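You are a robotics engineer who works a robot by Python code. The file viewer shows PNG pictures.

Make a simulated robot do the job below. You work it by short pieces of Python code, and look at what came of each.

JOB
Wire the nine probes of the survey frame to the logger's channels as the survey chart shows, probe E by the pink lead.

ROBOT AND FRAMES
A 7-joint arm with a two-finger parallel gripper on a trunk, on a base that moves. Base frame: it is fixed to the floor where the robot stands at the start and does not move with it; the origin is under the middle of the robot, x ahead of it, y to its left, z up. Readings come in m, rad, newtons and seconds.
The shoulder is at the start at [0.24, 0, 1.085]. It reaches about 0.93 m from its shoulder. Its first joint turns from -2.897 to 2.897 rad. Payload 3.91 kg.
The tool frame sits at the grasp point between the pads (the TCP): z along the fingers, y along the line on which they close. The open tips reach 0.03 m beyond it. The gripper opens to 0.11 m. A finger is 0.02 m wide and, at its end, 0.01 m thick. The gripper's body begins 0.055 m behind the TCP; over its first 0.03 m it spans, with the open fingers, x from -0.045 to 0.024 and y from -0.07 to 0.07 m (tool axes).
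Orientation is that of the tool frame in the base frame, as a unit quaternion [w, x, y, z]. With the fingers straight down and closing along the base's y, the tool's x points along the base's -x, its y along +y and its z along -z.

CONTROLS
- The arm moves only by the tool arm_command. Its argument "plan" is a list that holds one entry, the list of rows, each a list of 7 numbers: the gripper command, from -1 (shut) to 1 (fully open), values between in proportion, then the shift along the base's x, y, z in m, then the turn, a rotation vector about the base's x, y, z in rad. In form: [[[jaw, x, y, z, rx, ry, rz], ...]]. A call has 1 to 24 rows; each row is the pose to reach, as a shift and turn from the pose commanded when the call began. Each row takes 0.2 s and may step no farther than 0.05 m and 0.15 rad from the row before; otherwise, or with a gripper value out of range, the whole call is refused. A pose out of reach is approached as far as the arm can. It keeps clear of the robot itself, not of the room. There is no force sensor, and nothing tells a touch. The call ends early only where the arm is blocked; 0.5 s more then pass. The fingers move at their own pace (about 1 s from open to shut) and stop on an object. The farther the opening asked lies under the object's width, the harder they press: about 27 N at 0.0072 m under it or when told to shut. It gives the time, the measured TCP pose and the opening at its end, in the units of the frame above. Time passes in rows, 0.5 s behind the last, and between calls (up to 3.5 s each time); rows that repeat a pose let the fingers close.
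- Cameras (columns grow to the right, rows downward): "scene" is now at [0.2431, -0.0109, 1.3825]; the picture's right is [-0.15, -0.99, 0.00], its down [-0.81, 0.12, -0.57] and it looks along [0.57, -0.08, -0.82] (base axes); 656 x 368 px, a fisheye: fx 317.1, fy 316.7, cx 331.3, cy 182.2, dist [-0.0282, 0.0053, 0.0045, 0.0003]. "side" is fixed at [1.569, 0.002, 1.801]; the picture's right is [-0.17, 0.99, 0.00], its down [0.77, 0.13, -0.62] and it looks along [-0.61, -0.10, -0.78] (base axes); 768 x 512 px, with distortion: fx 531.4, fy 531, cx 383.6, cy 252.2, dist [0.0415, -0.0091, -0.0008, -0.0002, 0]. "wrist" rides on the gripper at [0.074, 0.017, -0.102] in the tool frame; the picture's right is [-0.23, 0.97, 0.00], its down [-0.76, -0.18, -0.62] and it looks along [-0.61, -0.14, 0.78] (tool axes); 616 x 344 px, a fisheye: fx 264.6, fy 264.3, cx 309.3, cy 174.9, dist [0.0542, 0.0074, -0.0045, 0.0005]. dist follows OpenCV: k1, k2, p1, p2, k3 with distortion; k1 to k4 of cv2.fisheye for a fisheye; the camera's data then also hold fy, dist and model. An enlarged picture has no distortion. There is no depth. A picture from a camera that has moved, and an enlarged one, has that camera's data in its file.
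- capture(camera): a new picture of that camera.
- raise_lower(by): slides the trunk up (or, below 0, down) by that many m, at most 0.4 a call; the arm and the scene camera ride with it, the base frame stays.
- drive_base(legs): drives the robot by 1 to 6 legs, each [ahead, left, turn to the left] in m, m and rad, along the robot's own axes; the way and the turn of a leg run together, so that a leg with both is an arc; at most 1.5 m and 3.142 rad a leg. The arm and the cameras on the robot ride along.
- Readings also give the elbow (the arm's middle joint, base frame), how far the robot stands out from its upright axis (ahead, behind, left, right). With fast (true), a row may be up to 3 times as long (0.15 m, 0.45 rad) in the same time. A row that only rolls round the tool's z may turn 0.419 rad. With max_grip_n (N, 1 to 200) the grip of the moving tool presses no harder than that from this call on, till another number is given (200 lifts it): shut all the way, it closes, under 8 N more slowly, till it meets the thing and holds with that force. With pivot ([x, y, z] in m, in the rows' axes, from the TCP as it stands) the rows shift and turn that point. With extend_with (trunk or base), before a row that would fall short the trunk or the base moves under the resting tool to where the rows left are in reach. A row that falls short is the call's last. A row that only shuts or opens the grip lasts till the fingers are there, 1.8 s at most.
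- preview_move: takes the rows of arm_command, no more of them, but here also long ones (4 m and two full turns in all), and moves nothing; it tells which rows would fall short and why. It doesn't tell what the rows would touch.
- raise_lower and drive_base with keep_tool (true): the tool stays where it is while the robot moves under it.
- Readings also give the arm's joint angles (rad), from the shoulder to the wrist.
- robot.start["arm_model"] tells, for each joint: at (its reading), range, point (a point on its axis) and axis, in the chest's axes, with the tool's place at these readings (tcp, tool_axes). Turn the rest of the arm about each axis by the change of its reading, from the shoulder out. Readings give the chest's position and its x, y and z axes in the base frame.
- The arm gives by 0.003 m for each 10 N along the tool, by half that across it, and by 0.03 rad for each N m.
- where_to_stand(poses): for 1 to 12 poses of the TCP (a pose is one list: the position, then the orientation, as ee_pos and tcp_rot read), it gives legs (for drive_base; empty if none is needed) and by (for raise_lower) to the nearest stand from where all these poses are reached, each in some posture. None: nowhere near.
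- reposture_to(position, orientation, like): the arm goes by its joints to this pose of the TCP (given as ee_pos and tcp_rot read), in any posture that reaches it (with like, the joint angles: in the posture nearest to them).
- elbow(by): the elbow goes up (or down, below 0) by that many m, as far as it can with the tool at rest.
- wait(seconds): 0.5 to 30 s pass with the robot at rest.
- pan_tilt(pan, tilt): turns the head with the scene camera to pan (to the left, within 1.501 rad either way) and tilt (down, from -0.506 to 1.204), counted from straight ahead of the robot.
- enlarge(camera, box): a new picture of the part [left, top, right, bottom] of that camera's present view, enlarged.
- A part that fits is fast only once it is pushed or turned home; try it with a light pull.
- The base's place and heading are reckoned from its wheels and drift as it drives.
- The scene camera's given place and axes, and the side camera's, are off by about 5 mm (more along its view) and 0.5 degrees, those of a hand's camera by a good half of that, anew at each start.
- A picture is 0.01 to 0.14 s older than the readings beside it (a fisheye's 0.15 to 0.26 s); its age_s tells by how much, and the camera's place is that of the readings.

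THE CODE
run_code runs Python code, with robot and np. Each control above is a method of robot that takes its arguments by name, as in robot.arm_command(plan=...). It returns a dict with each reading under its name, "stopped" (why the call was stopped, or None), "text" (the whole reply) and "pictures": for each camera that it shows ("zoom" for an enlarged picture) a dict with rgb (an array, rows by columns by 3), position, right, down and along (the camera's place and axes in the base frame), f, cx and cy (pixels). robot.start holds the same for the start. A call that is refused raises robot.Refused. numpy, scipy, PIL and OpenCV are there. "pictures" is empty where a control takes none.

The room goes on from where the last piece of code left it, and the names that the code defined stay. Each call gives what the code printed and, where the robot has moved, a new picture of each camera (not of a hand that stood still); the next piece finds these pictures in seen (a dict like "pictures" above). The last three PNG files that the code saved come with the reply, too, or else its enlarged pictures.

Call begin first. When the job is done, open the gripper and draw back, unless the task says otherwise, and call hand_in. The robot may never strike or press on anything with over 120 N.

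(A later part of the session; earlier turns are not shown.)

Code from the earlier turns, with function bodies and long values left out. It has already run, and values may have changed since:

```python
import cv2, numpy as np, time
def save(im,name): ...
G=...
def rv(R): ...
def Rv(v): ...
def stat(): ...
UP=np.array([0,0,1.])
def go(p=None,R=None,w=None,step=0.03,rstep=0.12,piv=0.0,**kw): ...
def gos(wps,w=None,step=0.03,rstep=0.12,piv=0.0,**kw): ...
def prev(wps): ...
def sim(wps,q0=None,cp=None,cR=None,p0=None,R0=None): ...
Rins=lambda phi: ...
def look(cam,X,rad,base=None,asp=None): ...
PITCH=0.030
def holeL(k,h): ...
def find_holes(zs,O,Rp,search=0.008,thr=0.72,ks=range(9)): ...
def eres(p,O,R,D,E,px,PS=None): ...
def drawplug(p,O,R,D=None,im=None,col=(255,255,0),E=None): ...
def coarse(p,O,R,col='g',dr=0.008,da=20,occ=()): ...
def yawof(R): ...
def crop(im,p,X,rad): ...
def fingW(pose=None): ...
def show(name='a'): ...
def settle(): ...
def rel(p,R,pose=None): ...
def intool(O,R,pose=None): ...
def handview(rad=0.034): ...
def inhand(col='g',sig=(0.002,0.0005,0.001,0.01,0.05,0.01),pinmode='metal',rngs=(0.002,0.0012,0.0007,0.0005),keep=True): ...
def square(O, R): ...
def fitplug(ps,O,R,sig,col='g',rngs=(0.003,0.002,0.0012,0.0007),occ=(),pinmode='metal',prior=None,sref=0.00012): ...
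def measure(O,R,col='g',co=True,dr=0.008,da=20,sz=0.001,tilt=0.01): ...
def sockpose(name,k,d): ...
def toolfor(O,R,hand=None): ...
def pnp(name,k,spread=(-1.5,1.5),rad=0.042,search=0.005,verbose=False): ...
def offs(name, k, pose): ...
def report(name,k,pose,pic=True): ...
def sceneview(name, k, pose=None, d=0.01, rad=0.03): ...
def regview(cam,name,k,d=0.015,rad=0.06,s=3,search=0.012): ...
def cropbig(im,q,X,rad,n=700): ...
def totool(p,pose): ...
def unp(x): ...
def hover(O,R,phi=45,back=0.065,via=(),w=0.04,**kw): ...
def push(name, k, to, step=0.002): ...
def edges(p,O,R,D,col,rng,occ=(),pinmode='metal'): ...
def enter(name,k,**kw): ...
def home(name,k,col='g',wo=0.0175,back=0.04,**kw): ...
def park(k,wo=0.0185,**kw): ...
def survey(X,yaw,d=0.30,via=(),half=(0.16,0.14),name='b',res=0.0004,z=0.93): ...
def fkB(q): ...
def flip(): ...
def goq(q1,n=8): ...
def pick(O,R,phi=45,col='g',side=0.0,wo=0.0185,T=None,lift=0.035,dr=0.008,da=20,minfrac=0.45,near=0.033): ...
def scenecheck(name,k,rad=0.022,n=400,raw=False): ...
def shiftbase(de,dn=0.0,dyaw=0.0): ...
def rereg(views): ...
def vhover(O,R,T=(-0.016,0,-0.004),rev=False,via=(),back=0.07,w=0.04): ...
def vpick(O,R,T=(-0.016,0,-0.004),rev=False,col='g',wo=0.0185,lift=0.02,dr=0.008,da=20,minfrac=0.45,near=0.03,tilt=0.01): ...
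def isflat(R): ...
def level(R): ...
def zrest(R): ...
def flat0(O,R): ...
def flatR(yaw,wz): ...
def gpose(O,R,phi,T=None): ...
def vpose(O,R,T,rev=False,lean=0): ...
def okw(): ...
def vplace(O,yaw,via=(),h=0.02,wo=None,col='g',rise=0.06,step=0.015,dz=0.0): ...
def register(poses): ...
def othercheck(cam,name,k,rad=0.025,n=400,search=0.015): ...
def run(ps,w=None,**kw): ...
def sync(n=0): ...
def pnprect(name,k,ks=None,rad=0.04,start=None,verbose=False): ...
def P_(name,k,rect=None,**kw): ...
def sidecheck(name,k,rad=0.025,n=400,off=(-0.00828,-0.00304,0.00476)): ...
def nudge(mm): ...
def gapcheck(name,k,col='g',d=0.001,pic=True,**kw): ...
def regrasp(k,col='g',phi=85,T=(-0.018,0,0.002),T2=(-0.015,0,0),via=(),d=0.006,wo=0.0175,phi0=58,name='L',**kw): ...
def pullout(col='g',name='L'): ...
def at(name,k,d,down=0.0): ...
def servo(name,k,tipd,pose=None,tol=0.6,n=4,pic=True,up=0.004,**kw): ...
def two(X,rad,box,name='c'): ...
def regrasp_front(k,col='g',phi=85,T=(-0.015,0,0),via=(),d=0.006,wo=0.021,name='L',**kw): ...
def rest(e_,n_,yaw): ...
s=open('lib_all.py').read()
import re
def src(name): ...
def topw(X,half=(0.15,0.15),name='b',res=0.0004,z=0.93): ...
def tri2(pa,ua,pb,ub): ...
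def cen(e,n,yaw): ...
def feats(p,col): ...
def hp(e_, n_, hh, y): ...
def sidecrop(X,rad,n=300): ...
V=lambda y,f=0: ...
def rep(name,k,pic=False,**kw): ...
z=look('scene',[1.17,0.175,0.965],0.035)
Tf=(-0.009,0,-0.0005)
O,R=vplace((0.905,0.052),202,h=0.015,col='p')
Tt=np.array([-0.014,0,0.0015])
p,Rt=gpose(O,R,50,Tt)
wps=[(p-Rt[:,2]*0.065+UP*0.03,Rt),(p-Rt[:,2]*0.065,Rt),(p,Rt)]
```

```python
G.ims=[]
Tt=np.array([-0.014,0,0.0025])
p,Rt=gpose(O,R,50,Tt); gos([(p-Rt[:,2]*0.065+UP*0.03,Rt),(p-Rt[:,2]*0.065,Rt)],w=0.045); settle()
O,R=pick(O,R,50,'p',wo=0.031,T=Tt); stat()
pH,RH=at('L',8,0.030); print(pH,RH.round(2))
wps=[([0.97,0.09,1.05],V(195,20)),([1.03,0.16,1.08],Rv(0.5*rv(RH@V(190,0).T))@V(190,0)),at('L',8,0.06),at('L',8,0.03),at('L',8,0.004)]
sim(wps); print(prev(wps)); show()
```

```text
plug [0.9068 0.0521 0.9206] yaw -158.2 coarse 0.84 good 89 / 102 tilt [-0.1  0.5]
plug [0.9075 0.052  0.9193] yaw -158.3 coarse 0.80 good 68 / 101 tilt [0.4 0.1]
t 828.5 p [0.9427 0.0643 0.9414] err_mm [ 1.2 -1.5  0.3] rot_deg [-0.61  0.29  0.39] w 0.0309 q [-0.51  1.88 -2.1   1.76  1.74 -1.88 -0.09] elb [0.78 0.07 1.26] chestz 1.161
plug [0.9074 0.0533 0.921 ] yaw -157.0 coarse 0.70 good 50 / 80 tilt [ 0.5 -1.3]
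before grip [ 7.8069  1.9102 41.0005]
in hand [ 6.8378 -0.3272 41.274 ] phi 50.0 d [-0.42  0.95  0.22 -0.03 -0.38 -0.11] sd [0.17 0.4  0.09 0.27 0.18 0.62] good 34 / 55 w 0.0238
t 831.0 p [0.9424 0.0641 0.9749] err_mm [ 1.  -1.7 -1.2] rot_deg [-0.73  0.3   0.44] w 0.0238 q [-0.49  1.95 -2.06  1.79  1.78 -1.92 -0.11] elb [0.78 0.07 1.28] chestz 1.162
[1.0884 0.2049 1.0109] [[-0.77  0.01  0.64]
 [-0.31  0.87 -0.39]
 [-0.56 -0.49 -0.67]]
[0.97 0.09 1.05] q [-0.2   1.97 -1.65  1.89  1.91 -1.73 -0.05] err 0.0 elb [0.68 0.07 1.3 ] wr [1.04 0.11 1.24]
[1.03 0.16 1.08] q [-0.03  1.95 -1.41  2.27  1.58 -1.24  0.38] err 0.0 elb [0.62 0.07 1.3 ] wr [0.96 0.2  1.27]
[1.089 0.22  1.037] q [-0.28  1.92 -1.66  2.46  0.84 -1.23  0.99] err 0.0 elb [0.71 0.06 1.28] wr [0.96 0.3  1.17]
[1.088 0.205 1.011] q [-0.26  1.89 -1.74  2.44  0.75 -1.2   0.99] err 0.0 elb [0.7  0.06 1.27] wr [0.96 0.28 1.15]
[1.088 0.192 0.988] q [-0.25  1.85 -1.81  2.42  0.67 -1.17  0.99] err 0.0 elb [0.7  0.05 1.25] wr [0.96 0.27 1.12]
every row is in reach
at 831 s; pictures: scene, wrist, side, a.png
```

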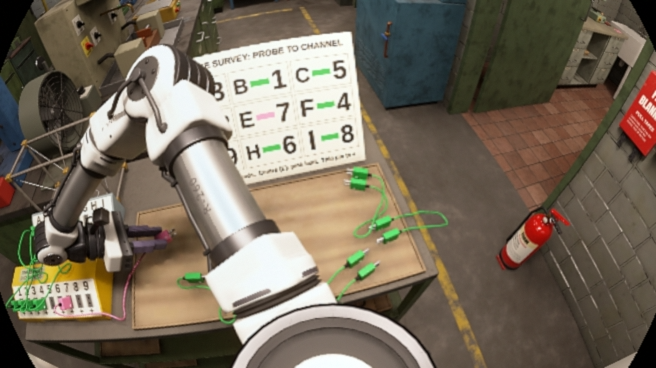

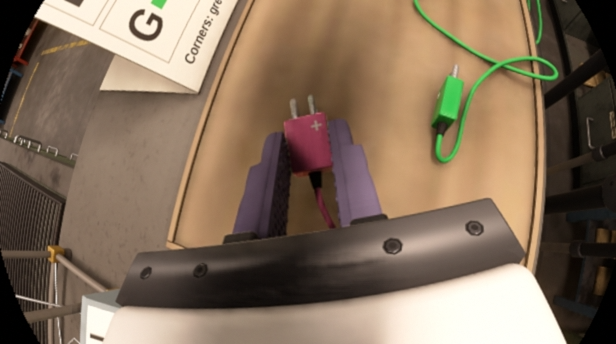

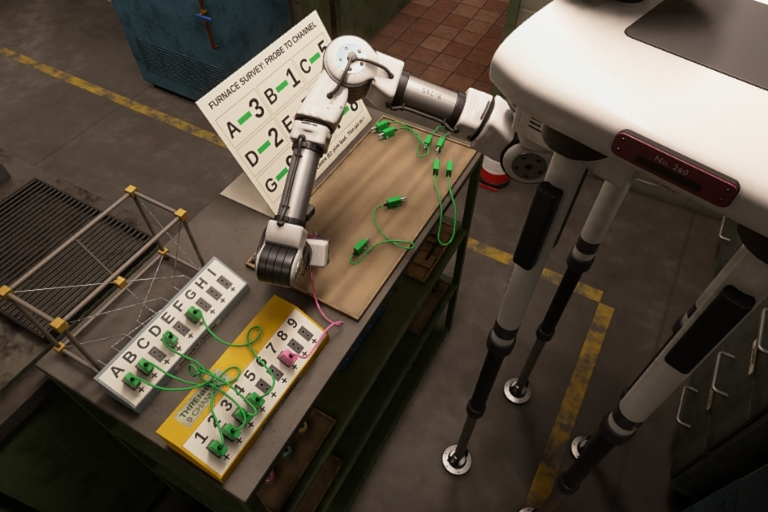

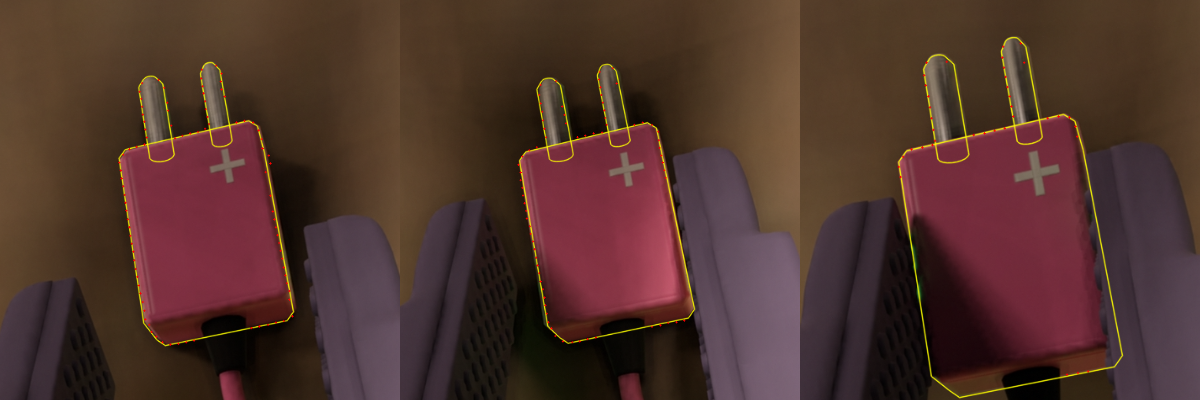

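```python
G.ims=[]
gos(wps[:4],step=0.02); settle(); stat()
report('L',8,P_('L',8,rect=[7,8]))
src('sidecheck')
try: sidecheck('L',8)
except Exception as ex: print('side',ex)
z=look('side',[1.12,0.18,0.97],0.10); save(z['rgb'],'b'); show()
```

```text
t 835.6 p [1.092  0.2036 1.0139] err_mm [ 3.7 -1.3  3. ] rot_deg [-0.25  0.24 -0.58] w 0.0238 q [-0.25  1.74 -1.67  2.43  0.74 -1.32  0.87] elb [0.7  0.04 1.22] chestz 1.161
Traceback (most recent call last):
  File "code138", line 3, in <module>
    report('L',8,P_('L',8,rect=[7,8]))
                 ~~^^^^^^^^^^^^^^^^^^
ValueError: setting an array element with a sequence. The requested array has an inhomogeneous shape after 1 dimensions. The detected shape was (3,) + inhomogeneous part.
at 836 s; pictures: scene, wrist, side, 2046_zoom.png
```

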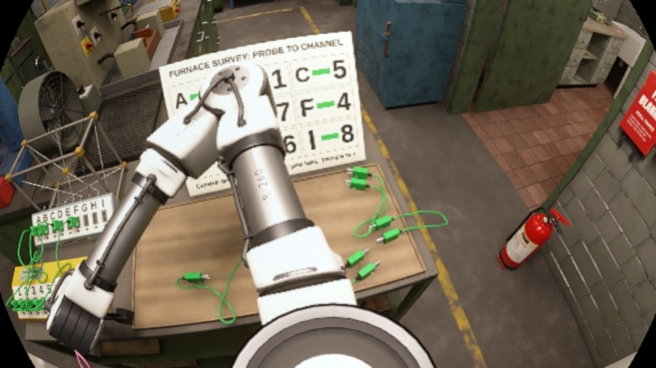

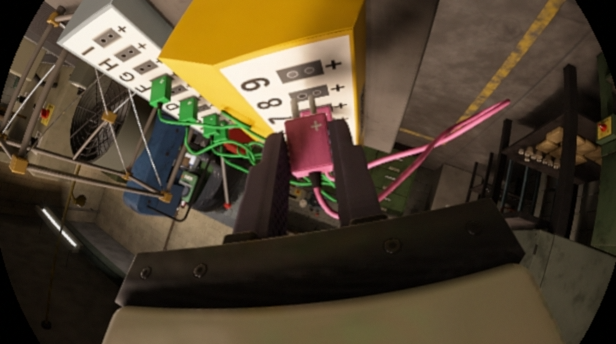

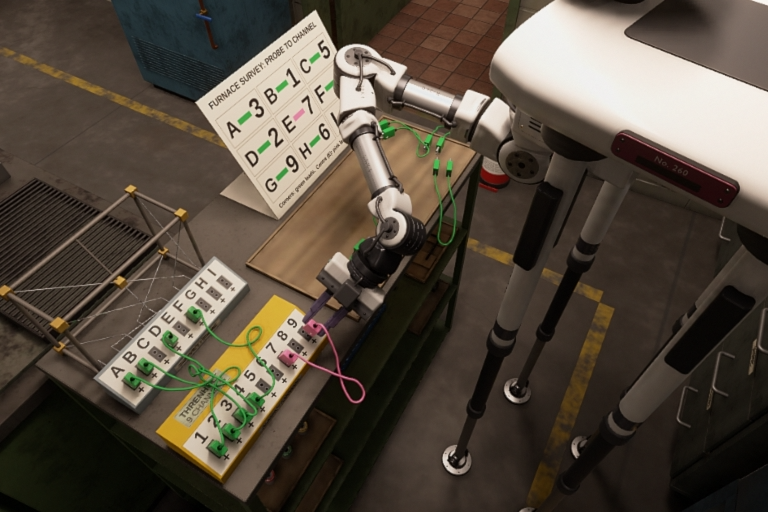

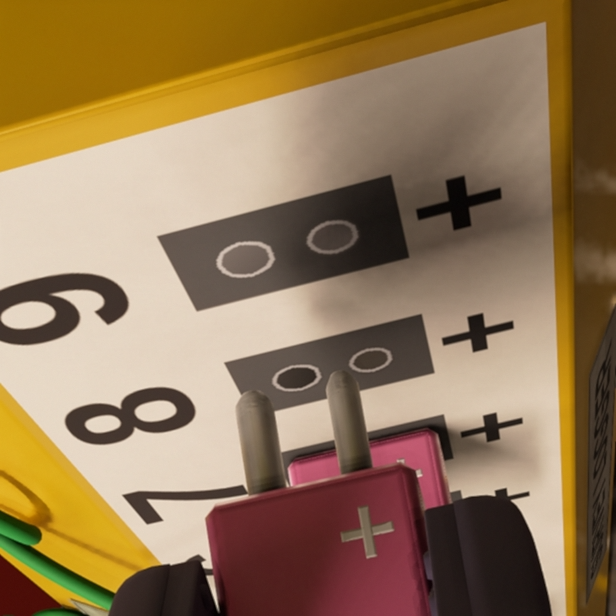

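```python
src('pnprect'); src('sidecheck'); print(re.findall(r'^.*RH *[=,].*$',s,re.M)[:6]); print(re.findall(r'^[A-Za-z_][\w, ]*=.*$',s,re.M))
```

```text
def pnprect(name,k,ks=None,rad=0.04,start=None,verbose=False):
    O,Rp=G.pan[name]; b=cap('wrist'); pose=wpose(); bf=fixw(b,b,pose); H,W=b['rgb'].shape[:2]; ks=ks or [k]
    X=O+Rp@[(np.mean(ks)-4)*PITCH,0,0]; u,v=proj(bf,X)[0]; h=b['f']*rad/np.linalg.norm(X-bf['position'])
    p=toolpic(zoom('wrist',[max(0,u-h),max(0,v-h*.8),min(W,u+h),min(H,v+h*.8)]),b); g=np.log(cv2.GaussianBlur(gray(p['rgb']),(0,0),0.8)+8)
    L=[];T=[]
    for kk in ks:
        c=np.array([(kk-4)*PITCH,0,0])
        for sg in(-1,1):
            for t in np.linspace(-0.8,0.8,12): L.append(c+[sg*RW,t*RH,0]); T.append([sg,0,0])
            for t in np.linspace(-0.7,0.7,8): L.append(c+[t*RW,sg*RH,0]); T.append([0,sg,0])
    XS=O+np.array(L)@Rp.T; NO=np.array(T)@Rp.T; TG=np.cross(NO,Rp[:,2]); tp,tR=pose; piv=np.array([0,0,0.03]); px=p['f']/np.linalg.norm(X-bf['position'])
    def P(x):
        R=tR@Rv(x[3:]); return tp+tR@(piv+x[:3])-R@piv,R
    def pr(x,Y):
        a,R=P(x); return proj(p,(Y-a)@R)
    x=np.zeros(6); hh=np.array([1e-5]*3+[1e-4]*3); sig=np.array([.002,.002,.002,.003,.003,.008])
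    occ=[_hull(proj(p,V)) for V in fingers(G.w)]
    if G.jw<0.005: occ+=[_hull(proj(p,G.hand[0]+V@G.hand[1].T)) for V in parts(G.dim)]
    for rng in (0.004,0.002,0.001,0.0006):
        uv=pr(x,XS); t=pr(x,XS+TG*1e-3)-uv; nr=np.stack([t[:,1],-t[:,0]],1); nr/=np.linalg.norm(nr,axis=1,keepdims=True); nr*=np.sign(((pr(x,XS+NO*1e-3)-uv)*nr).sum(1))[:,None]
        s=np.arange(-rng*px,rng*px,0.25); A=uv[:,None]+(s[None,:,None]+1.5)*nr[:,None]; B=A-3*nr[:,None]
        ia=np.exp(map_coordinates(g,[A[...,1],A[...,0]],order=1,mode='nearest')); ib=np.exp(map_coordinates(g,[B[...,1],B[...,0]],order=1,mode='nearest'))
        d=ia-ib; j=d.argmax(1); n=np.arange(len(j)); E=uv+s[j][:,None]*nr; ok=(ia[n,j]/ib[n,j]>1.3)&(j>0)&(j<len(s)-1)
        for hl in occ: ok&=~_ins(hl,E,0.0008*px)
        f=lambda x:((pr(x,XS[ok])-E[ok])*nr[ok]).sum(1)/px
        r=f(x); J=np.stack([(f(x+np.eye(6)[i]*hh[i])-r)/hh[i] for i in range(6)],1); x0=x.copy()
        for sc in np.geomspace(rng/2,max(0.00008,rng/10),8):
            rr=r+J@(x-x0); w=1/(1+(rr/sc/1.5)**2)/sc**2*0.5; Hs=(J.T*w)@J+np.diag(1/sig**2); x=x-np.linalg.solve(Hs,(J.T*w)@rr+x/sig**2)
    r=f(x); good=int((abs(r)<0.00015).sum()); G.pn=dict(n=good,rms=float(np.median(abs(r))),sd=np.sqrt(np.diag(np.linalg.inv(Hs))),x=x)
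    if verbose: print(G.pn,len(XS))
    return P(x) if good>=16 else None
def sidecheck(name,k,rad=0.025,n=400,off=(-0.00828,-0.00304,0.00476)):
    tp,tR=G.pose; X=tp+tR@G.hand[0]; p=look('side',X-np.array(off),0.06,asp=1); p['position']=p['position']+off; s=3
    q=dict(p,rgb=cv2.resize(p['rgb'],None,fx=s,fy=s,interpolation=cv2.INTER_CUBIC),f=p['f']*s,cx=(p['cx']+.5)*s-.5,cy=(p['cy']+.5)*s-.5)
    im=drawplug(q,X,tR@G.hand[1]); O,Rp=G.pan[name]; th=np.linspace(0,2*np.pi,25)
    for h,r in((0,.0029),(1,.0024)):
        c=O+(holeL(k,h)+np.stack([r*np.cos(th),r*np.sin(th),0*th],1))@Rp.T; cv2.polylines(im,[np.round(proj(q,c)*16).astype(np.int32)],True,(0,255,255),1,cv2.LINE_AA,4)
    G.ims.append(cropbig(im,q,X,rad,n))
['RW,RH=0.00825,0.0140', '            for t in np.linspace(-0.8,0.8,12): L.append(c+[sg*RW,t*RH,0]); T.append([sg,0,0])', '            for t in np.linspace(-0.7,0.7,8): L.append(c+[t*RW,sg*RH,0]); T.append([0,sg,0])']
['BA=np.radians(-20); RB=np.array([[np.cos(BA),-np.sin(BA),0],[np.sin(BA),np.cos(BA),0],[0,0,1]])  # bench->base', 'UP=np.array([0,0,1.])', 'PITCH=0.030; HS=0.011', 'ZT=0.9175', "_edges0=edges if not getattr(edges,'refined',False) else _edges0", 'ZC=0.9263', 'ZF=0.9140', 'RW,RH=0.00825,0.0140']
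at 836 s; pictures: none, as the robot has not moved
```

```python
RW,RH=0.00825,0.0140
G.ims=[]
def sideoff(name='L',ks=range(9)):
    # shift of the side camera that puts the panel's free holes where they are seen
    O,Rp=G.pan[name]; off=np.array(getattr(G,'soff',(-0.00828,-0.00304,0.00476)))
    p=look('side',O+Rp@[(np.mean(list(ks))-4)*PITCH,0,0]-off,0.09); p['position']=p['position']+off
    hs=find_holes([p],O,Rp,0.006,ks=ks); ds=[]
    for k,h,d,sc in hs:
        X=O+Rp@holeL(k,h); v=X-p['position']; ds.append(v-d*(d@v))
    ds=np.array(ds); print('side holes',[(k,h) for k,h,_,_ in hs],(ds*1e3).round(2).tolist())
    G.soff=off+np.median(ds,0); return G.soff
servo('L',8,0.004,None,rect=[8])
sidecheck('L',8,off=sideoff('L',range(4,9))); show()
```

```text
tip [ 1.02 -0.13  2.7 ] ang [ 0.1 -0.3 -0.2] holes 34 rms 0.03 sd [0.12 0.09 0.31]
tip [ 1.06 -0.56  3.62] ang [ 0.2 -0.3 -0.2] holes 34 rms 0.03 sd [0.12 0.09 0.31]
tip [0.03 0.59 4.83] ang [ 0.1 -0.3 -0.2] holes 36 rms 0.02 sd [0.11 0.09 0.3 ]
tip [0.03 0.59 4.83] ang [ 0.1 -0.3 -0.2] holes 36 rms 0.02 sd [0.11 0.09 0.3 ]
side holes [(5, 0), (5, 1), (7, 0), (7, 1)] [[-0.5, 1.11, -0.33], [-0.49, 1.16, -0.34], [-0.83, 1.23, -0.22], [-0.82, 1.27, -0.23]]
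at 840 s; pictures: scene, wrist, side, a.png
```

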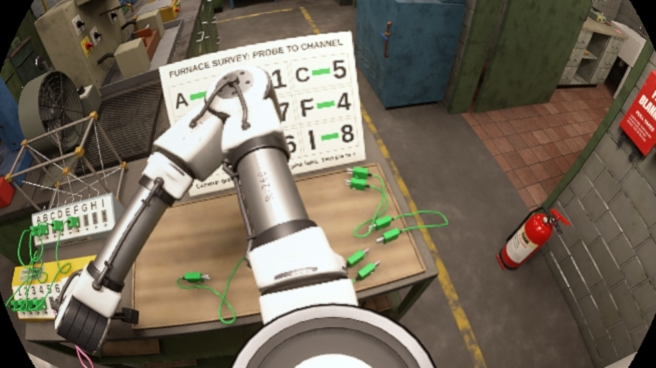

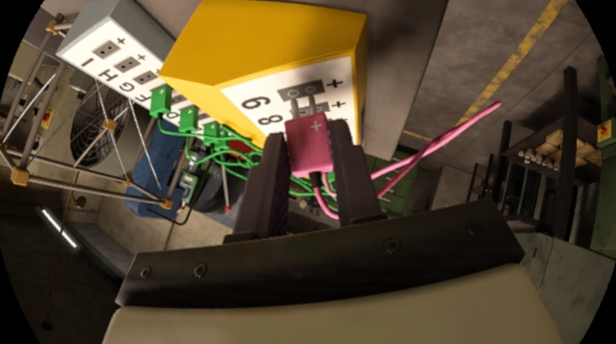

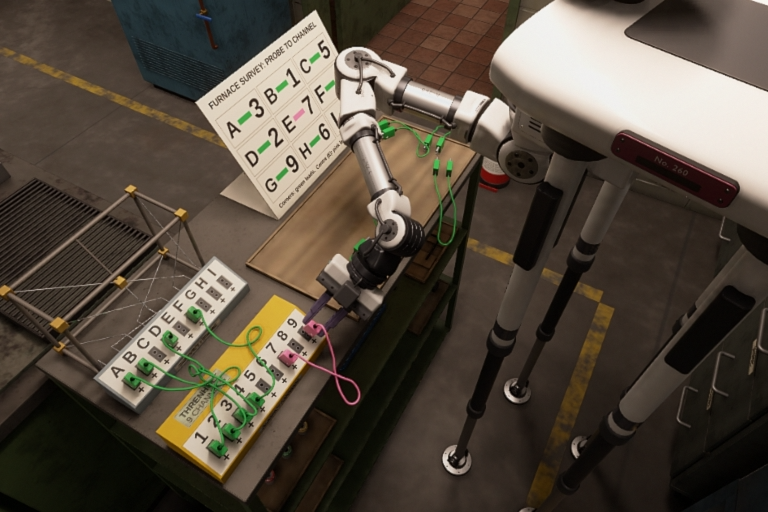

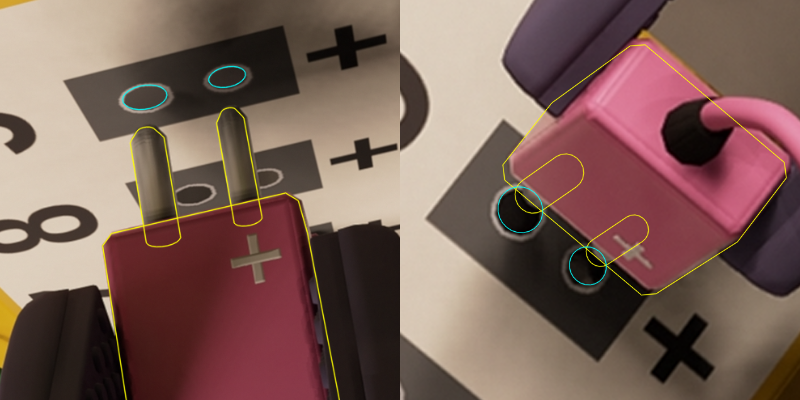

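```python
G.ims=[]
nudge(-1.4)
servo('L',8,0.003,None,rect=[8],tol=0.5)
sidecheck('L',8,off=sideoff('L',range(7,9))); show()
```

```text
tip [-1.08 -1.63  2.7 ] ang [ 0.1 -0.3 -0.2] holes 35 rms 0.03 sd [0.11 0.09 0.3 ]
tip [-0.61 -0.56  3.22] ang [ 0.2 -0.3 -0.2] holes 34 rms 0.03 sd [0.11 0.09 0.3 ]
tip [-0.51  0.42  2.01] ang [ 0.1 -0.3 -0.2] holes 35 rms 0.02 sd [0.11 0.09 0.3 ]
tip [0.84 0.2  3.76] ang [ 0.2 -0.3 -0.2] holes 34 rms 0.01 sd [0.11 0.09 0.3 ]
tip [0.84 0.2  3.76] ang [ 0.2 -0.3 -0.2] holes 34 rms 0.01 sd [0.11 0.09 0.3 ]
side holes [(7, 0), (7, 1)] [[-0.12, 0.04, 0.03], [-0.11, 0.08, 0.01]]
at 845 s; pictures: scene, wrist, side, a.png
```

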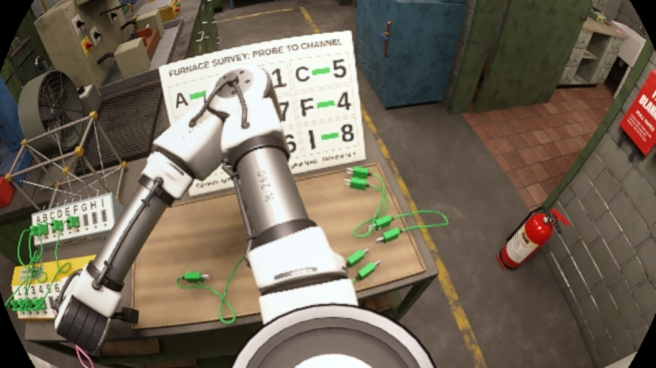

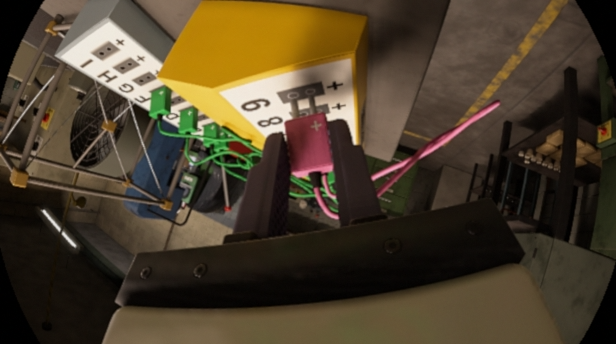

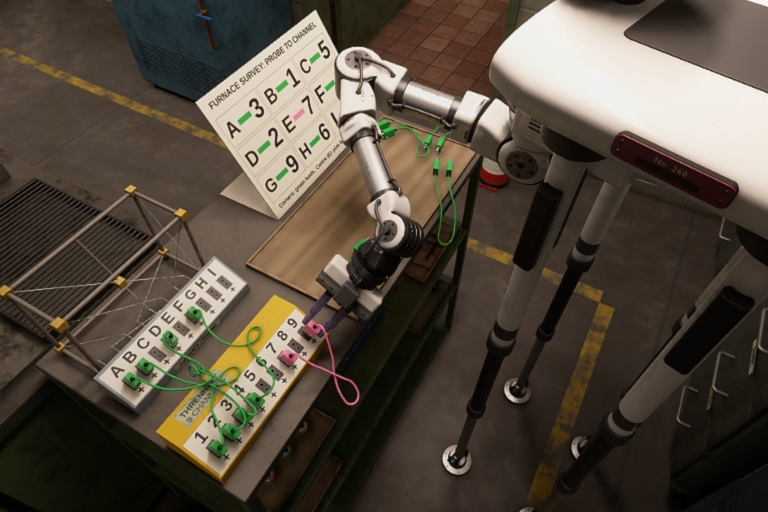

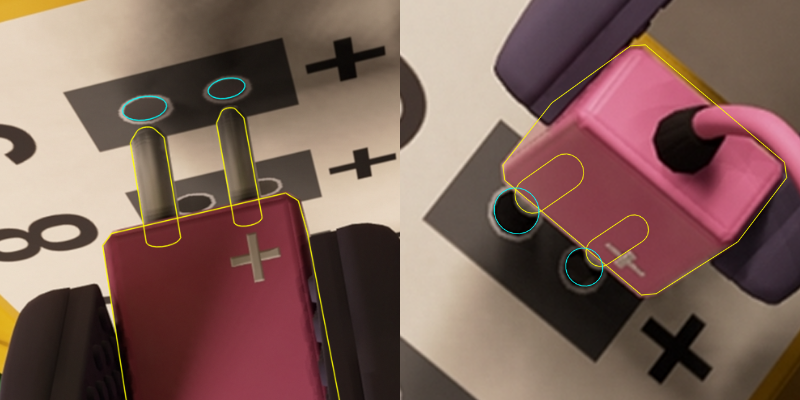

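```python
G.ims=[]
Rp=G.pan['L'][1]
go(G.p-Rp[:,0]*0.0005-Rp[:,2]*0.0015,step=0.002); settle(); report('L',8,P_('L',8,rect=[8]),False)
try: park(8,wo=0.032,rect=[8])
finally:
    z=look('side',[1.12,0.19,0.98],0.07); save(z['rgb'],'b'); show()
```

```text
tip [-0.26  0.4   3.46] ang [ 0.1 -0.3 -0.2] holes 35 rms 0.01 sd [0.11 0.09 0.3 ]
cmd 5.5 tip [-0.04  0.35 -4.67] ang [ 0.1  0.  -0.1] holes 30 rms 0.02 sd [0.13 0.07 0.3 ]
tip [ 0.05  0.29 -8.68] ang [ 0.1  0.1 -0.1] holes 24 rms 0.03 sd [0.14 0.07 0.31]
at 851 s; pictures: scene, wrist, side, b.png
```

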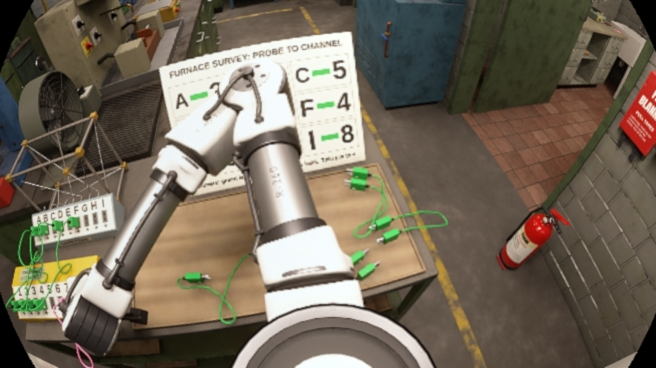

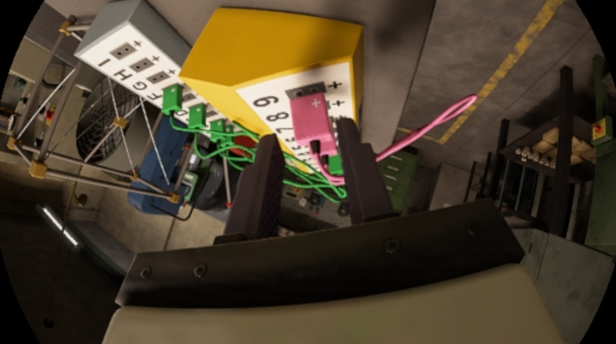

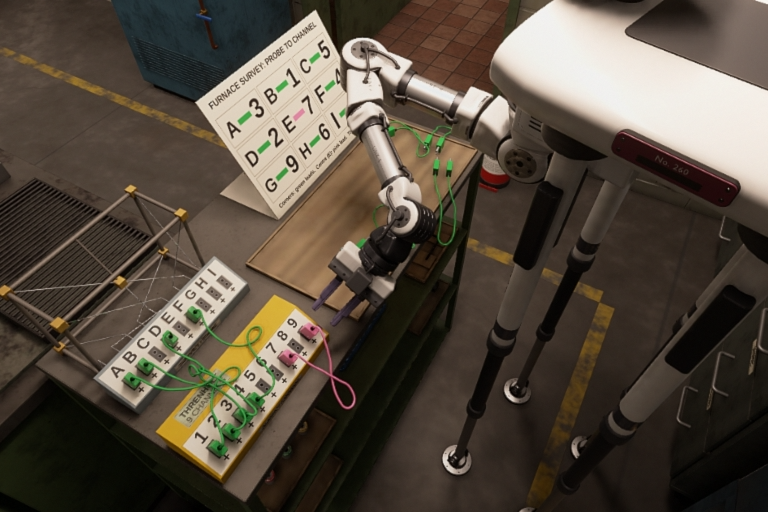

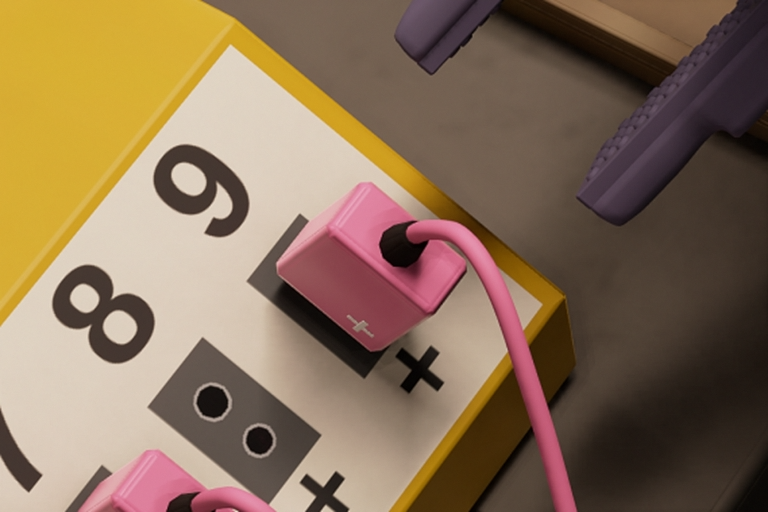

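```python
G.ims=[]
via=[(G.p+[0.0,-0.01,0.06],G.R),([1.08,0.17,1.11],V(215,0)),([1.11,0.17,1.10],V(268,0))]
sim(via); t=prev(via); print(t)
gos(via); 
try:
    regrasp(8,col='p',spread=(-1,-3),wo=0.0185)
    pullout('p')
finally: show()
```

```text
[1.061 0.198 1.074] q [-0.12  1.81 -1.47  2.5   0.94 -1.3   0.78] err 0.0 elb [0.65 0.05 1.25] wr [0.93 0.28 1.21]
[1.08 0.17 1.11] q [-0.36  1.92 -1.43  1.82  1.94 -1.61 -0.23] err 0.0 elb [0.73 0.07 1.29] wr [1.08 0.17 1.32]
[1.11 0.17 1.1 ] q [-0.45  1.82 -1.41  1.74  1.84 -1.68 -1.14] err 0.0 elb [0.77 0.07 1.25] wr [1.11 0.17 1.31]
every row is in reach
L 8 gap 5.82 mm sd 0.18 good 38 / 72
near [-0.37  0.1   0.81]
around [-0.52 -1.53  0.54]
turned [ 0.83  0.96 -0.25]
t 863.8 p [1.1094 0.1938 0.999 ] err_mm [ 1.8 -1.2  1.9] rot_deg [-0.03 -0.69 -0.07] w 0.012 q [-0.59  1.84 -1.68  1.97  1.44 -1.65 -0.85] elb [0.82 0.08 1.25] chestz 1.159
hand [ 0.5464  0.     45.2079] -0.766629226582158
t 866.4 p [1.1081 0.2078 1.0245] err_mm [ 0.3 -1.2  3.1] rot_deg [-0.14 -0.61 -0.02] w 0.0119 q [-0.6   1.86 -1.63  1.98  1.49 -1.69 -0.83] elb [0.82 0.09 1.26] chestz 1.159
in hand [ 0.7393 -0.2023 45.0969] phi 84.7 d [-0.09  0.19  0.14 -0.12 -0.23  0.04] sd [0.29 0.08 0.18 0.27 0.33 0.21] good 19 / 28 w 0.0119
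at 866 s; pictures: scene, wrist, side, a.png
```

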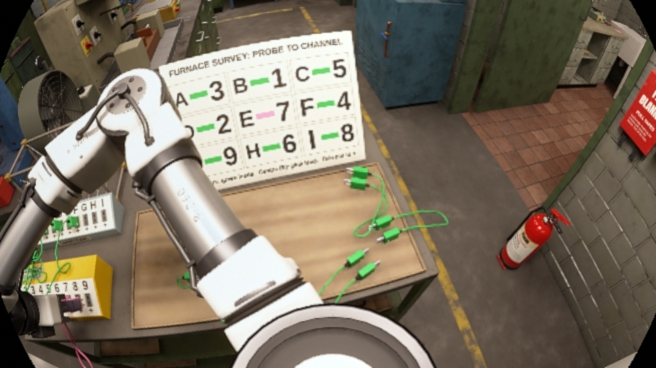

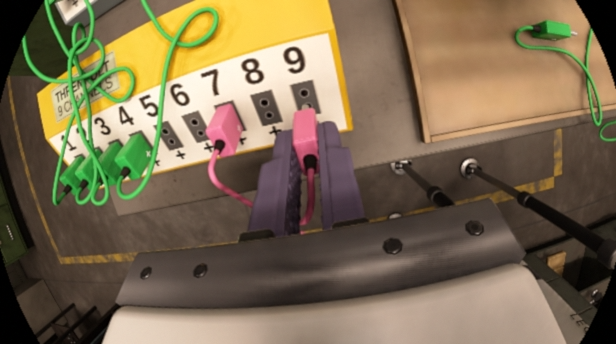

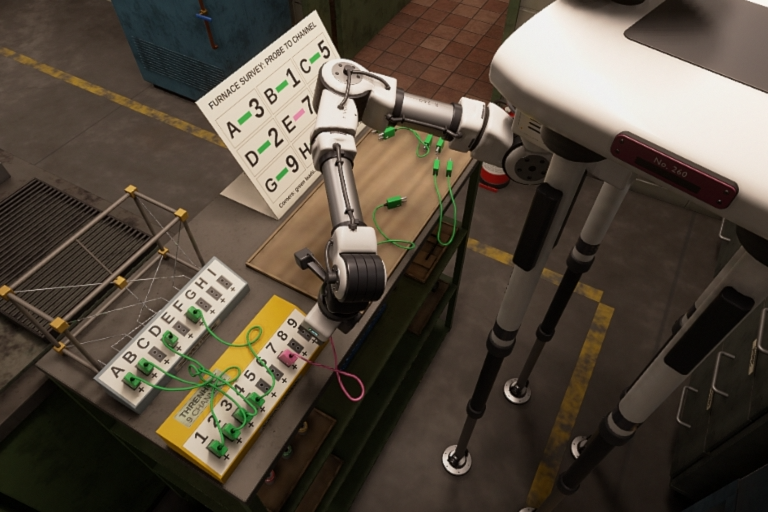

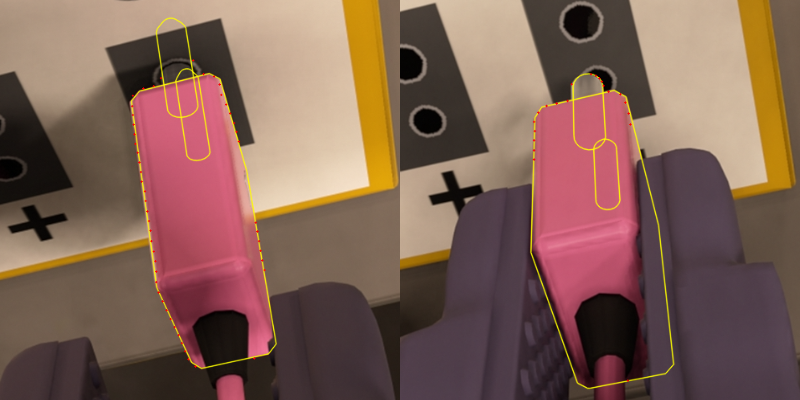

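```python
G.ims=[]
pF,RF=at('F',4,0.030)
wps=[(np.array([1.13,0.21,1.09]),G.R),(np.array([1.16,0.12,1.13]),G.R),(np.array([1.20,0.04,1.10]),RF),at('F',4,0.065),(pF,RF)]
sim(wps); t=prev(wps); print(t)
if t.startswith('every'):
    gos(wps,step=0.02); settle(); stat()
    report('F',4,P_('F',4,spread=(1,3)))
z=look('side',[1.20,0.09,0.98],0.18); save(z['rgb'],'c'); show()
```

```text
[1.13 0.21 1.09] q [-0.64  1.94 -1.54  1.85  1.59 -1.77 -0.93] err 0.0 elb [0.83 0.1  1.29] wr [1.13 0.3  1.28]
[1.16 0.12 1.13] q [-0.61  1.95 -1.54  1.6   1.55 -1.76 -1.22] err 0.0 elb [0.82 0.1  1.29] wr [1.16 0.21 1.32]
[1.2  0.04 1.1 ] q [-0.68  1.88 -1.63  1.32  1.46 -1.66 -1.43] err 0.0 elb [0.84 0.1  1.27] wr [1.2  0.13 1.29]
[1.212 0.019 1.05 ] q [-0.7   1.81 -1.69  1.26  1.4  -1.59 -1.45] err 0.0 elb [0.85 0.1  1.24] wr [1.21 0.1  1.24]
[1.212 0.001 1.02 ] q [-0.7   1.76 -1.72  1.23  1.37 -1.54 -1.47] err 0.0 elb [0.85 0.1  1.22] wr [1.21 0.09 1.21]
every row is in reach
t 871.3 p [ 1.2143 -0.0002  1.0219] err_mm [ 2.5 -1.2  1.8] rot_deg [-0.49 -0.4  -0.1 ] w 0.0119 q [-0.7   1.75 -1.71  1.22  1.35 -1.54 -1.47] elb [0.85 0.1  1.22] chestz 1.161
tip [-2.14  2.16 14.78] ang [ 0.3  0.2 -0.3] holes 7 rms 0.04 sd [0.22 0.14 0.36]
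at 871 s; pictures: scene, wrist, side, c.png, a.png
```

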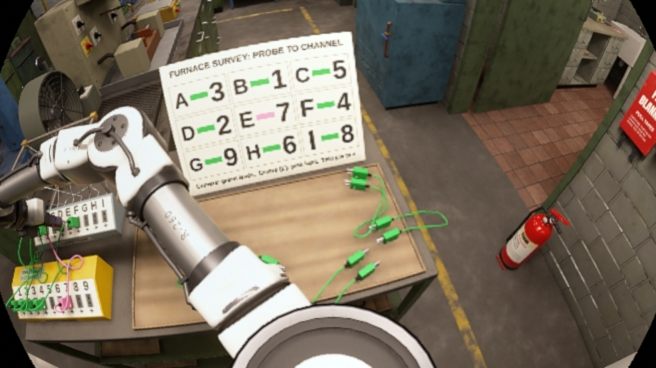

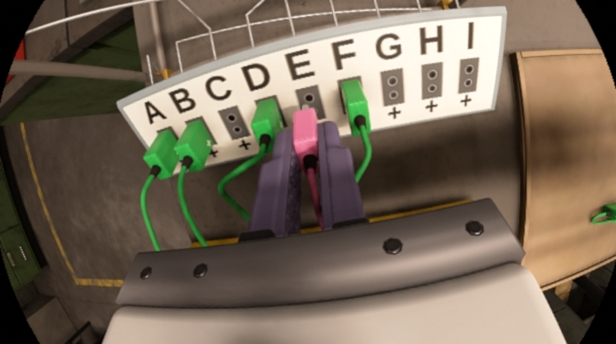

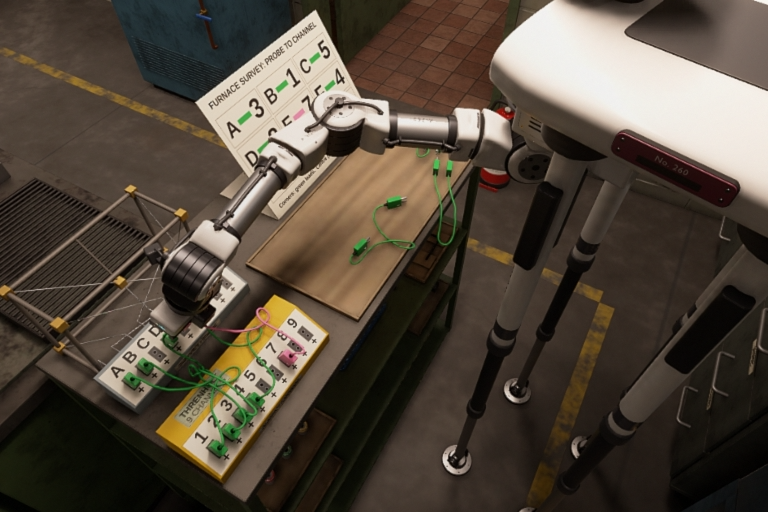

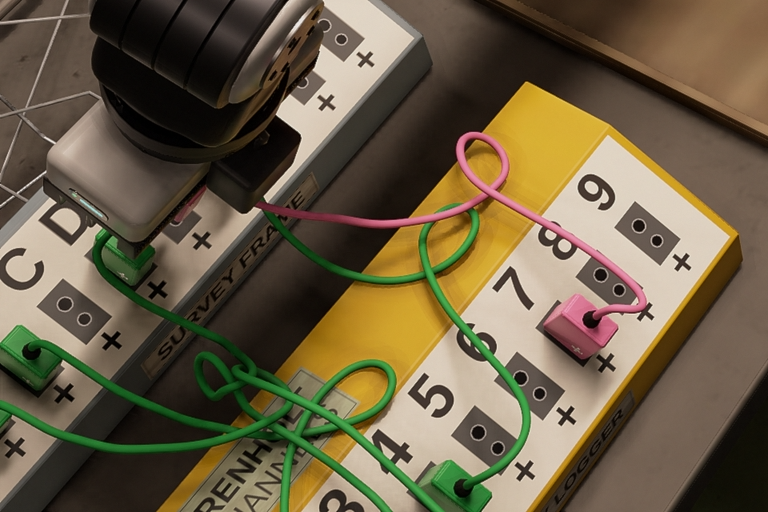

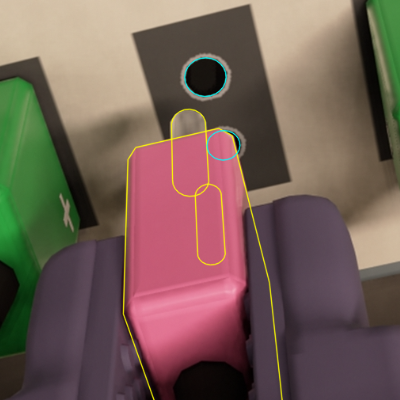

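```python
G.ims=[]
servo('F',4,0.003,None,spread=(-1,1,3))
try: scenecheck('F',4,raw=True)
except Exception as ex: print('scene',ex)
show()
```

```text
tip [-0.93  0.87  3.4 ] ang [ 0.3  0.3 -0.3] holes 8 rms 0.03 sd [0.12 0.14 0.13]
tip [0.33 0.75 3.18] ang [ 0.3  0.2 -0.3] holes 8 rms 0.03 sd [0.12 0.13 0.13]
tip [0.11 0.09 3.37] ang [ 0.3  0.2 -0.4] holes 8 rms 0.03 sd [0.12 0.13 0.13]
tip [0.11 0.09 3.37] ang [ 0.3  0.2 -0.4] holes 8 rms 0.03 sd [0.12 0.13 0.13]
at 875 s; pictures: scene, wrist, side, a.png
```

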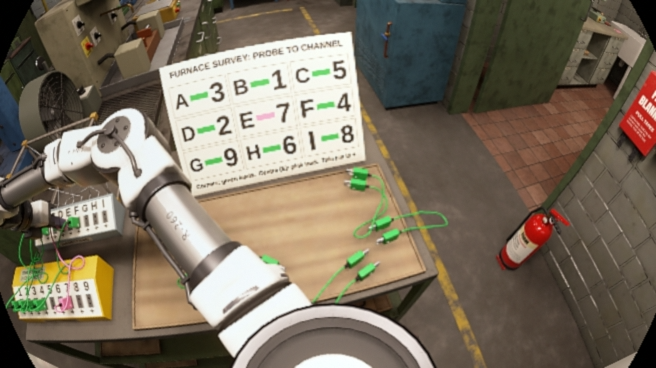

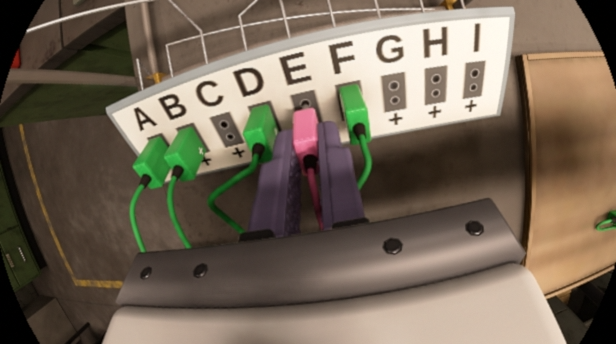

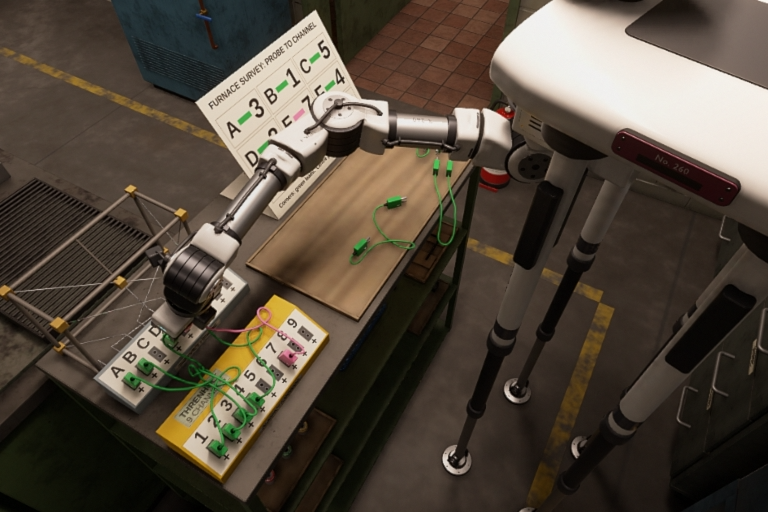

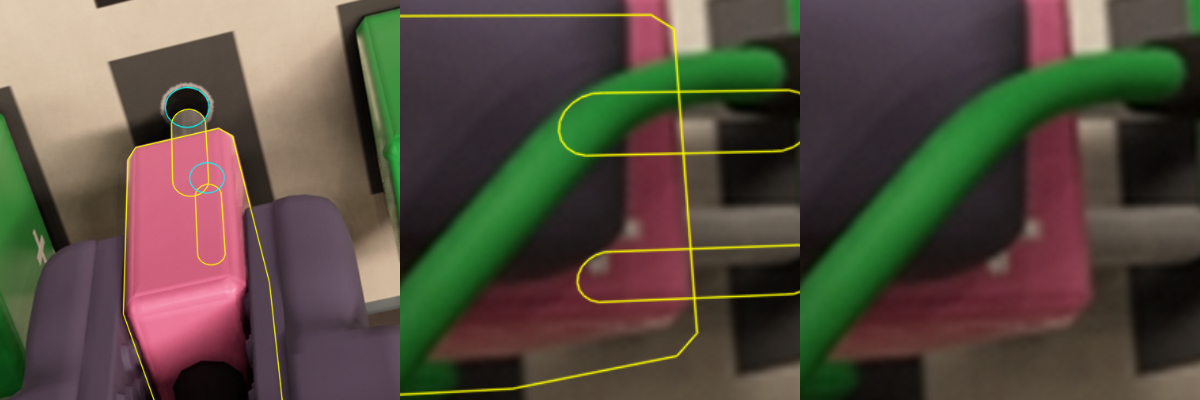

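```python
G.ims=[]
try: home('F',4,col='p',wo=0.0168,spread=(-1,1,3))
finally: show()
```

```text
cmd 5.5 tip [-0.07  0.02 -5.23] ang [ 0.2  0.4 -0.3] holes 8 rms 0.04 sd [0.1  0.12 0.12]
cmd 19.5 tip [ -0.16  -0.05 -15.48] ang [ 0.3  0.5 -0.2] holes 8 rms 0.04 sd [0.09 0.11 0.12]
cmd 21.5 tip [ -0.12  -0.07 -15.9 ] ang [ 0.2  0.4 -0.2] holes 8 rms 0.03 sd [0.09 0.1  0.12]
t 881.0 p [ 1.2111 -0.0145  0.9951] err_mm [1.4 0.9 8.8] rot_deg [-0.47 -0.52  0.09] w 0.0119 q [-0.7   1.71 -1.73  1.2   1.32 -1.49 -1.48] elb [0.85 0.09 1.21] chestz 1.162
pull tip [ -0.15  -0.08 -15.89] ang [ 0.2  0.5 -0.2] holes 8 rms 0.04 sd [0.09 0.1  0.12]
F 4 gap -0.80 mm sd 0.30 good 50 / 67
at 886 s; pictures: scene, wrist, side, a.png
```

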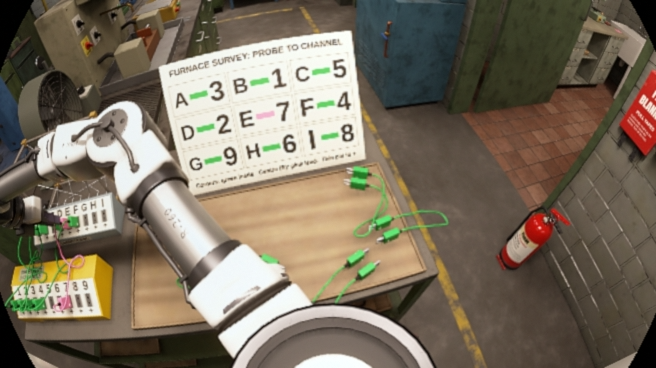

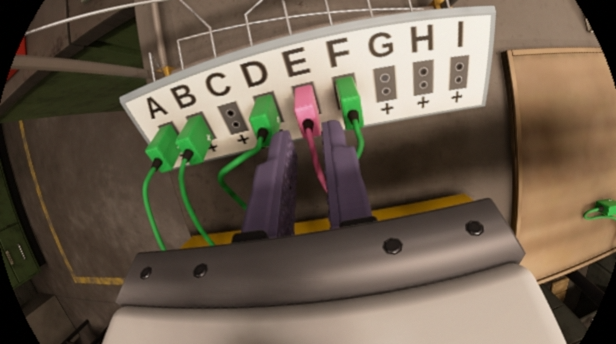

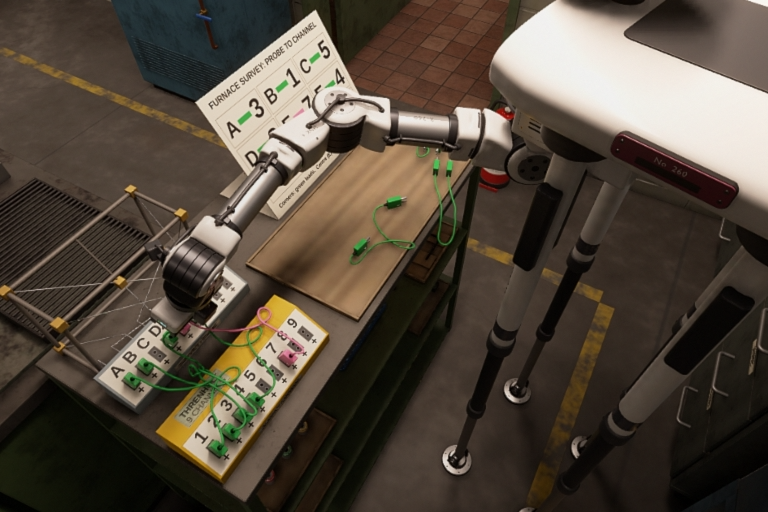

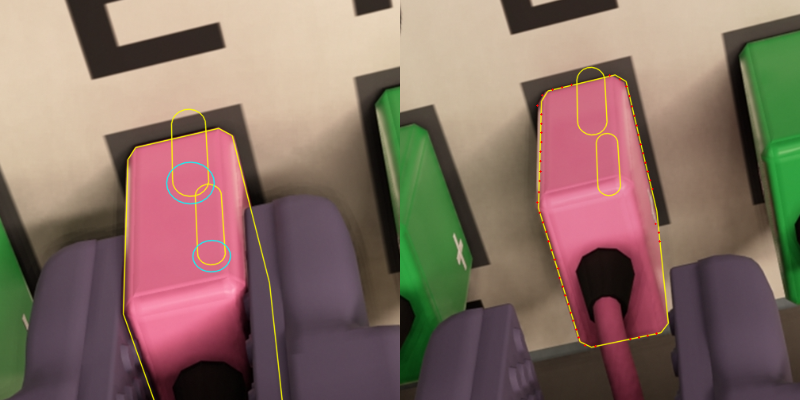

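```python
G.ims=[]
gos([(G.p+[0,0.02,0.04],G.R),(G.p+[0,0.04,0.09],G.R)])
wps=[at('F',2,0.06),at('F',2,-0.007)]; sim(wps); print(prev(wps))
O,R=cen(0.717,0.137,140)
via=[([1.08,0.10,1.14],V(250,5)),([0.90,0.08,1.10],V(185,15))]
T25=np.array([-0.015,0,-0.002])
p,Rt=gpose(O,R,25,T25); wps=via+[(p-Rt[:,2]*0.07+UP*0.03,Rt),(p,Rt)]; sim(wps); t=prev(wps); print(t)
if t.startswith('every'):
    hover(O,R,25,via=via,back=0.07)
    O,R,I=measure(O,R,'g',dr=0.008,da=12,sz=0.0007); show()
```

```text
[1.272 0.016 1.046] q [-0.92  1.75 -1.71  0.91  1.37 -1.57 -1.58] err 0.0 elb [0.91 0.14 1.22] wr [1.27 0.1  1.23]
[ 1.272 -0.018  0.988] q [-0.93  1.66 -1.75  0.81  1.33 -1.47 -1.64] err 0.0 elb [0.92 0.14 1.19] wr [1.27 0.07 1.17]
every row is in reach
[1.08 0.1  1.14] q [-0.36  1.86 -1.36  1.66  1.81 -1.79 -0.99] err 0.0 elb [0.74 0.06 1.27] wr [1.09 0.12 1.34]
[0.9  0.08 1.1 ] q [ 0.07  1.94 -1.43  2.    1.97 -1.8   0.03] err 0.0 elb [0.59 0.08 1.3 ] wr [0.95 0.08 1.3 ]
[0.749 0.11  1.045] q [ 0.48  1.94 -1.55  2.22  2.12 -1.74  0.57] err 0.0 elb [0.47 0.13 1.29] wr [0.82 0.05 1.23]
[0.726 0.129 0.951] q [ 0.5   1.83 -1.77  2.32  1.89 -1.6   0.61] err 0.0 elb [0.45 0.13 1.25] wr [0.79 0.07 1.14]
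every row is in reach
plug [0.7019 0.1498 0.9247] yaw 139.9 coarse 0.68 good 70 / 71 tilt [ 0.2 -0.3]
at 893 s; pictures: scene, wrist, side, a.png
```

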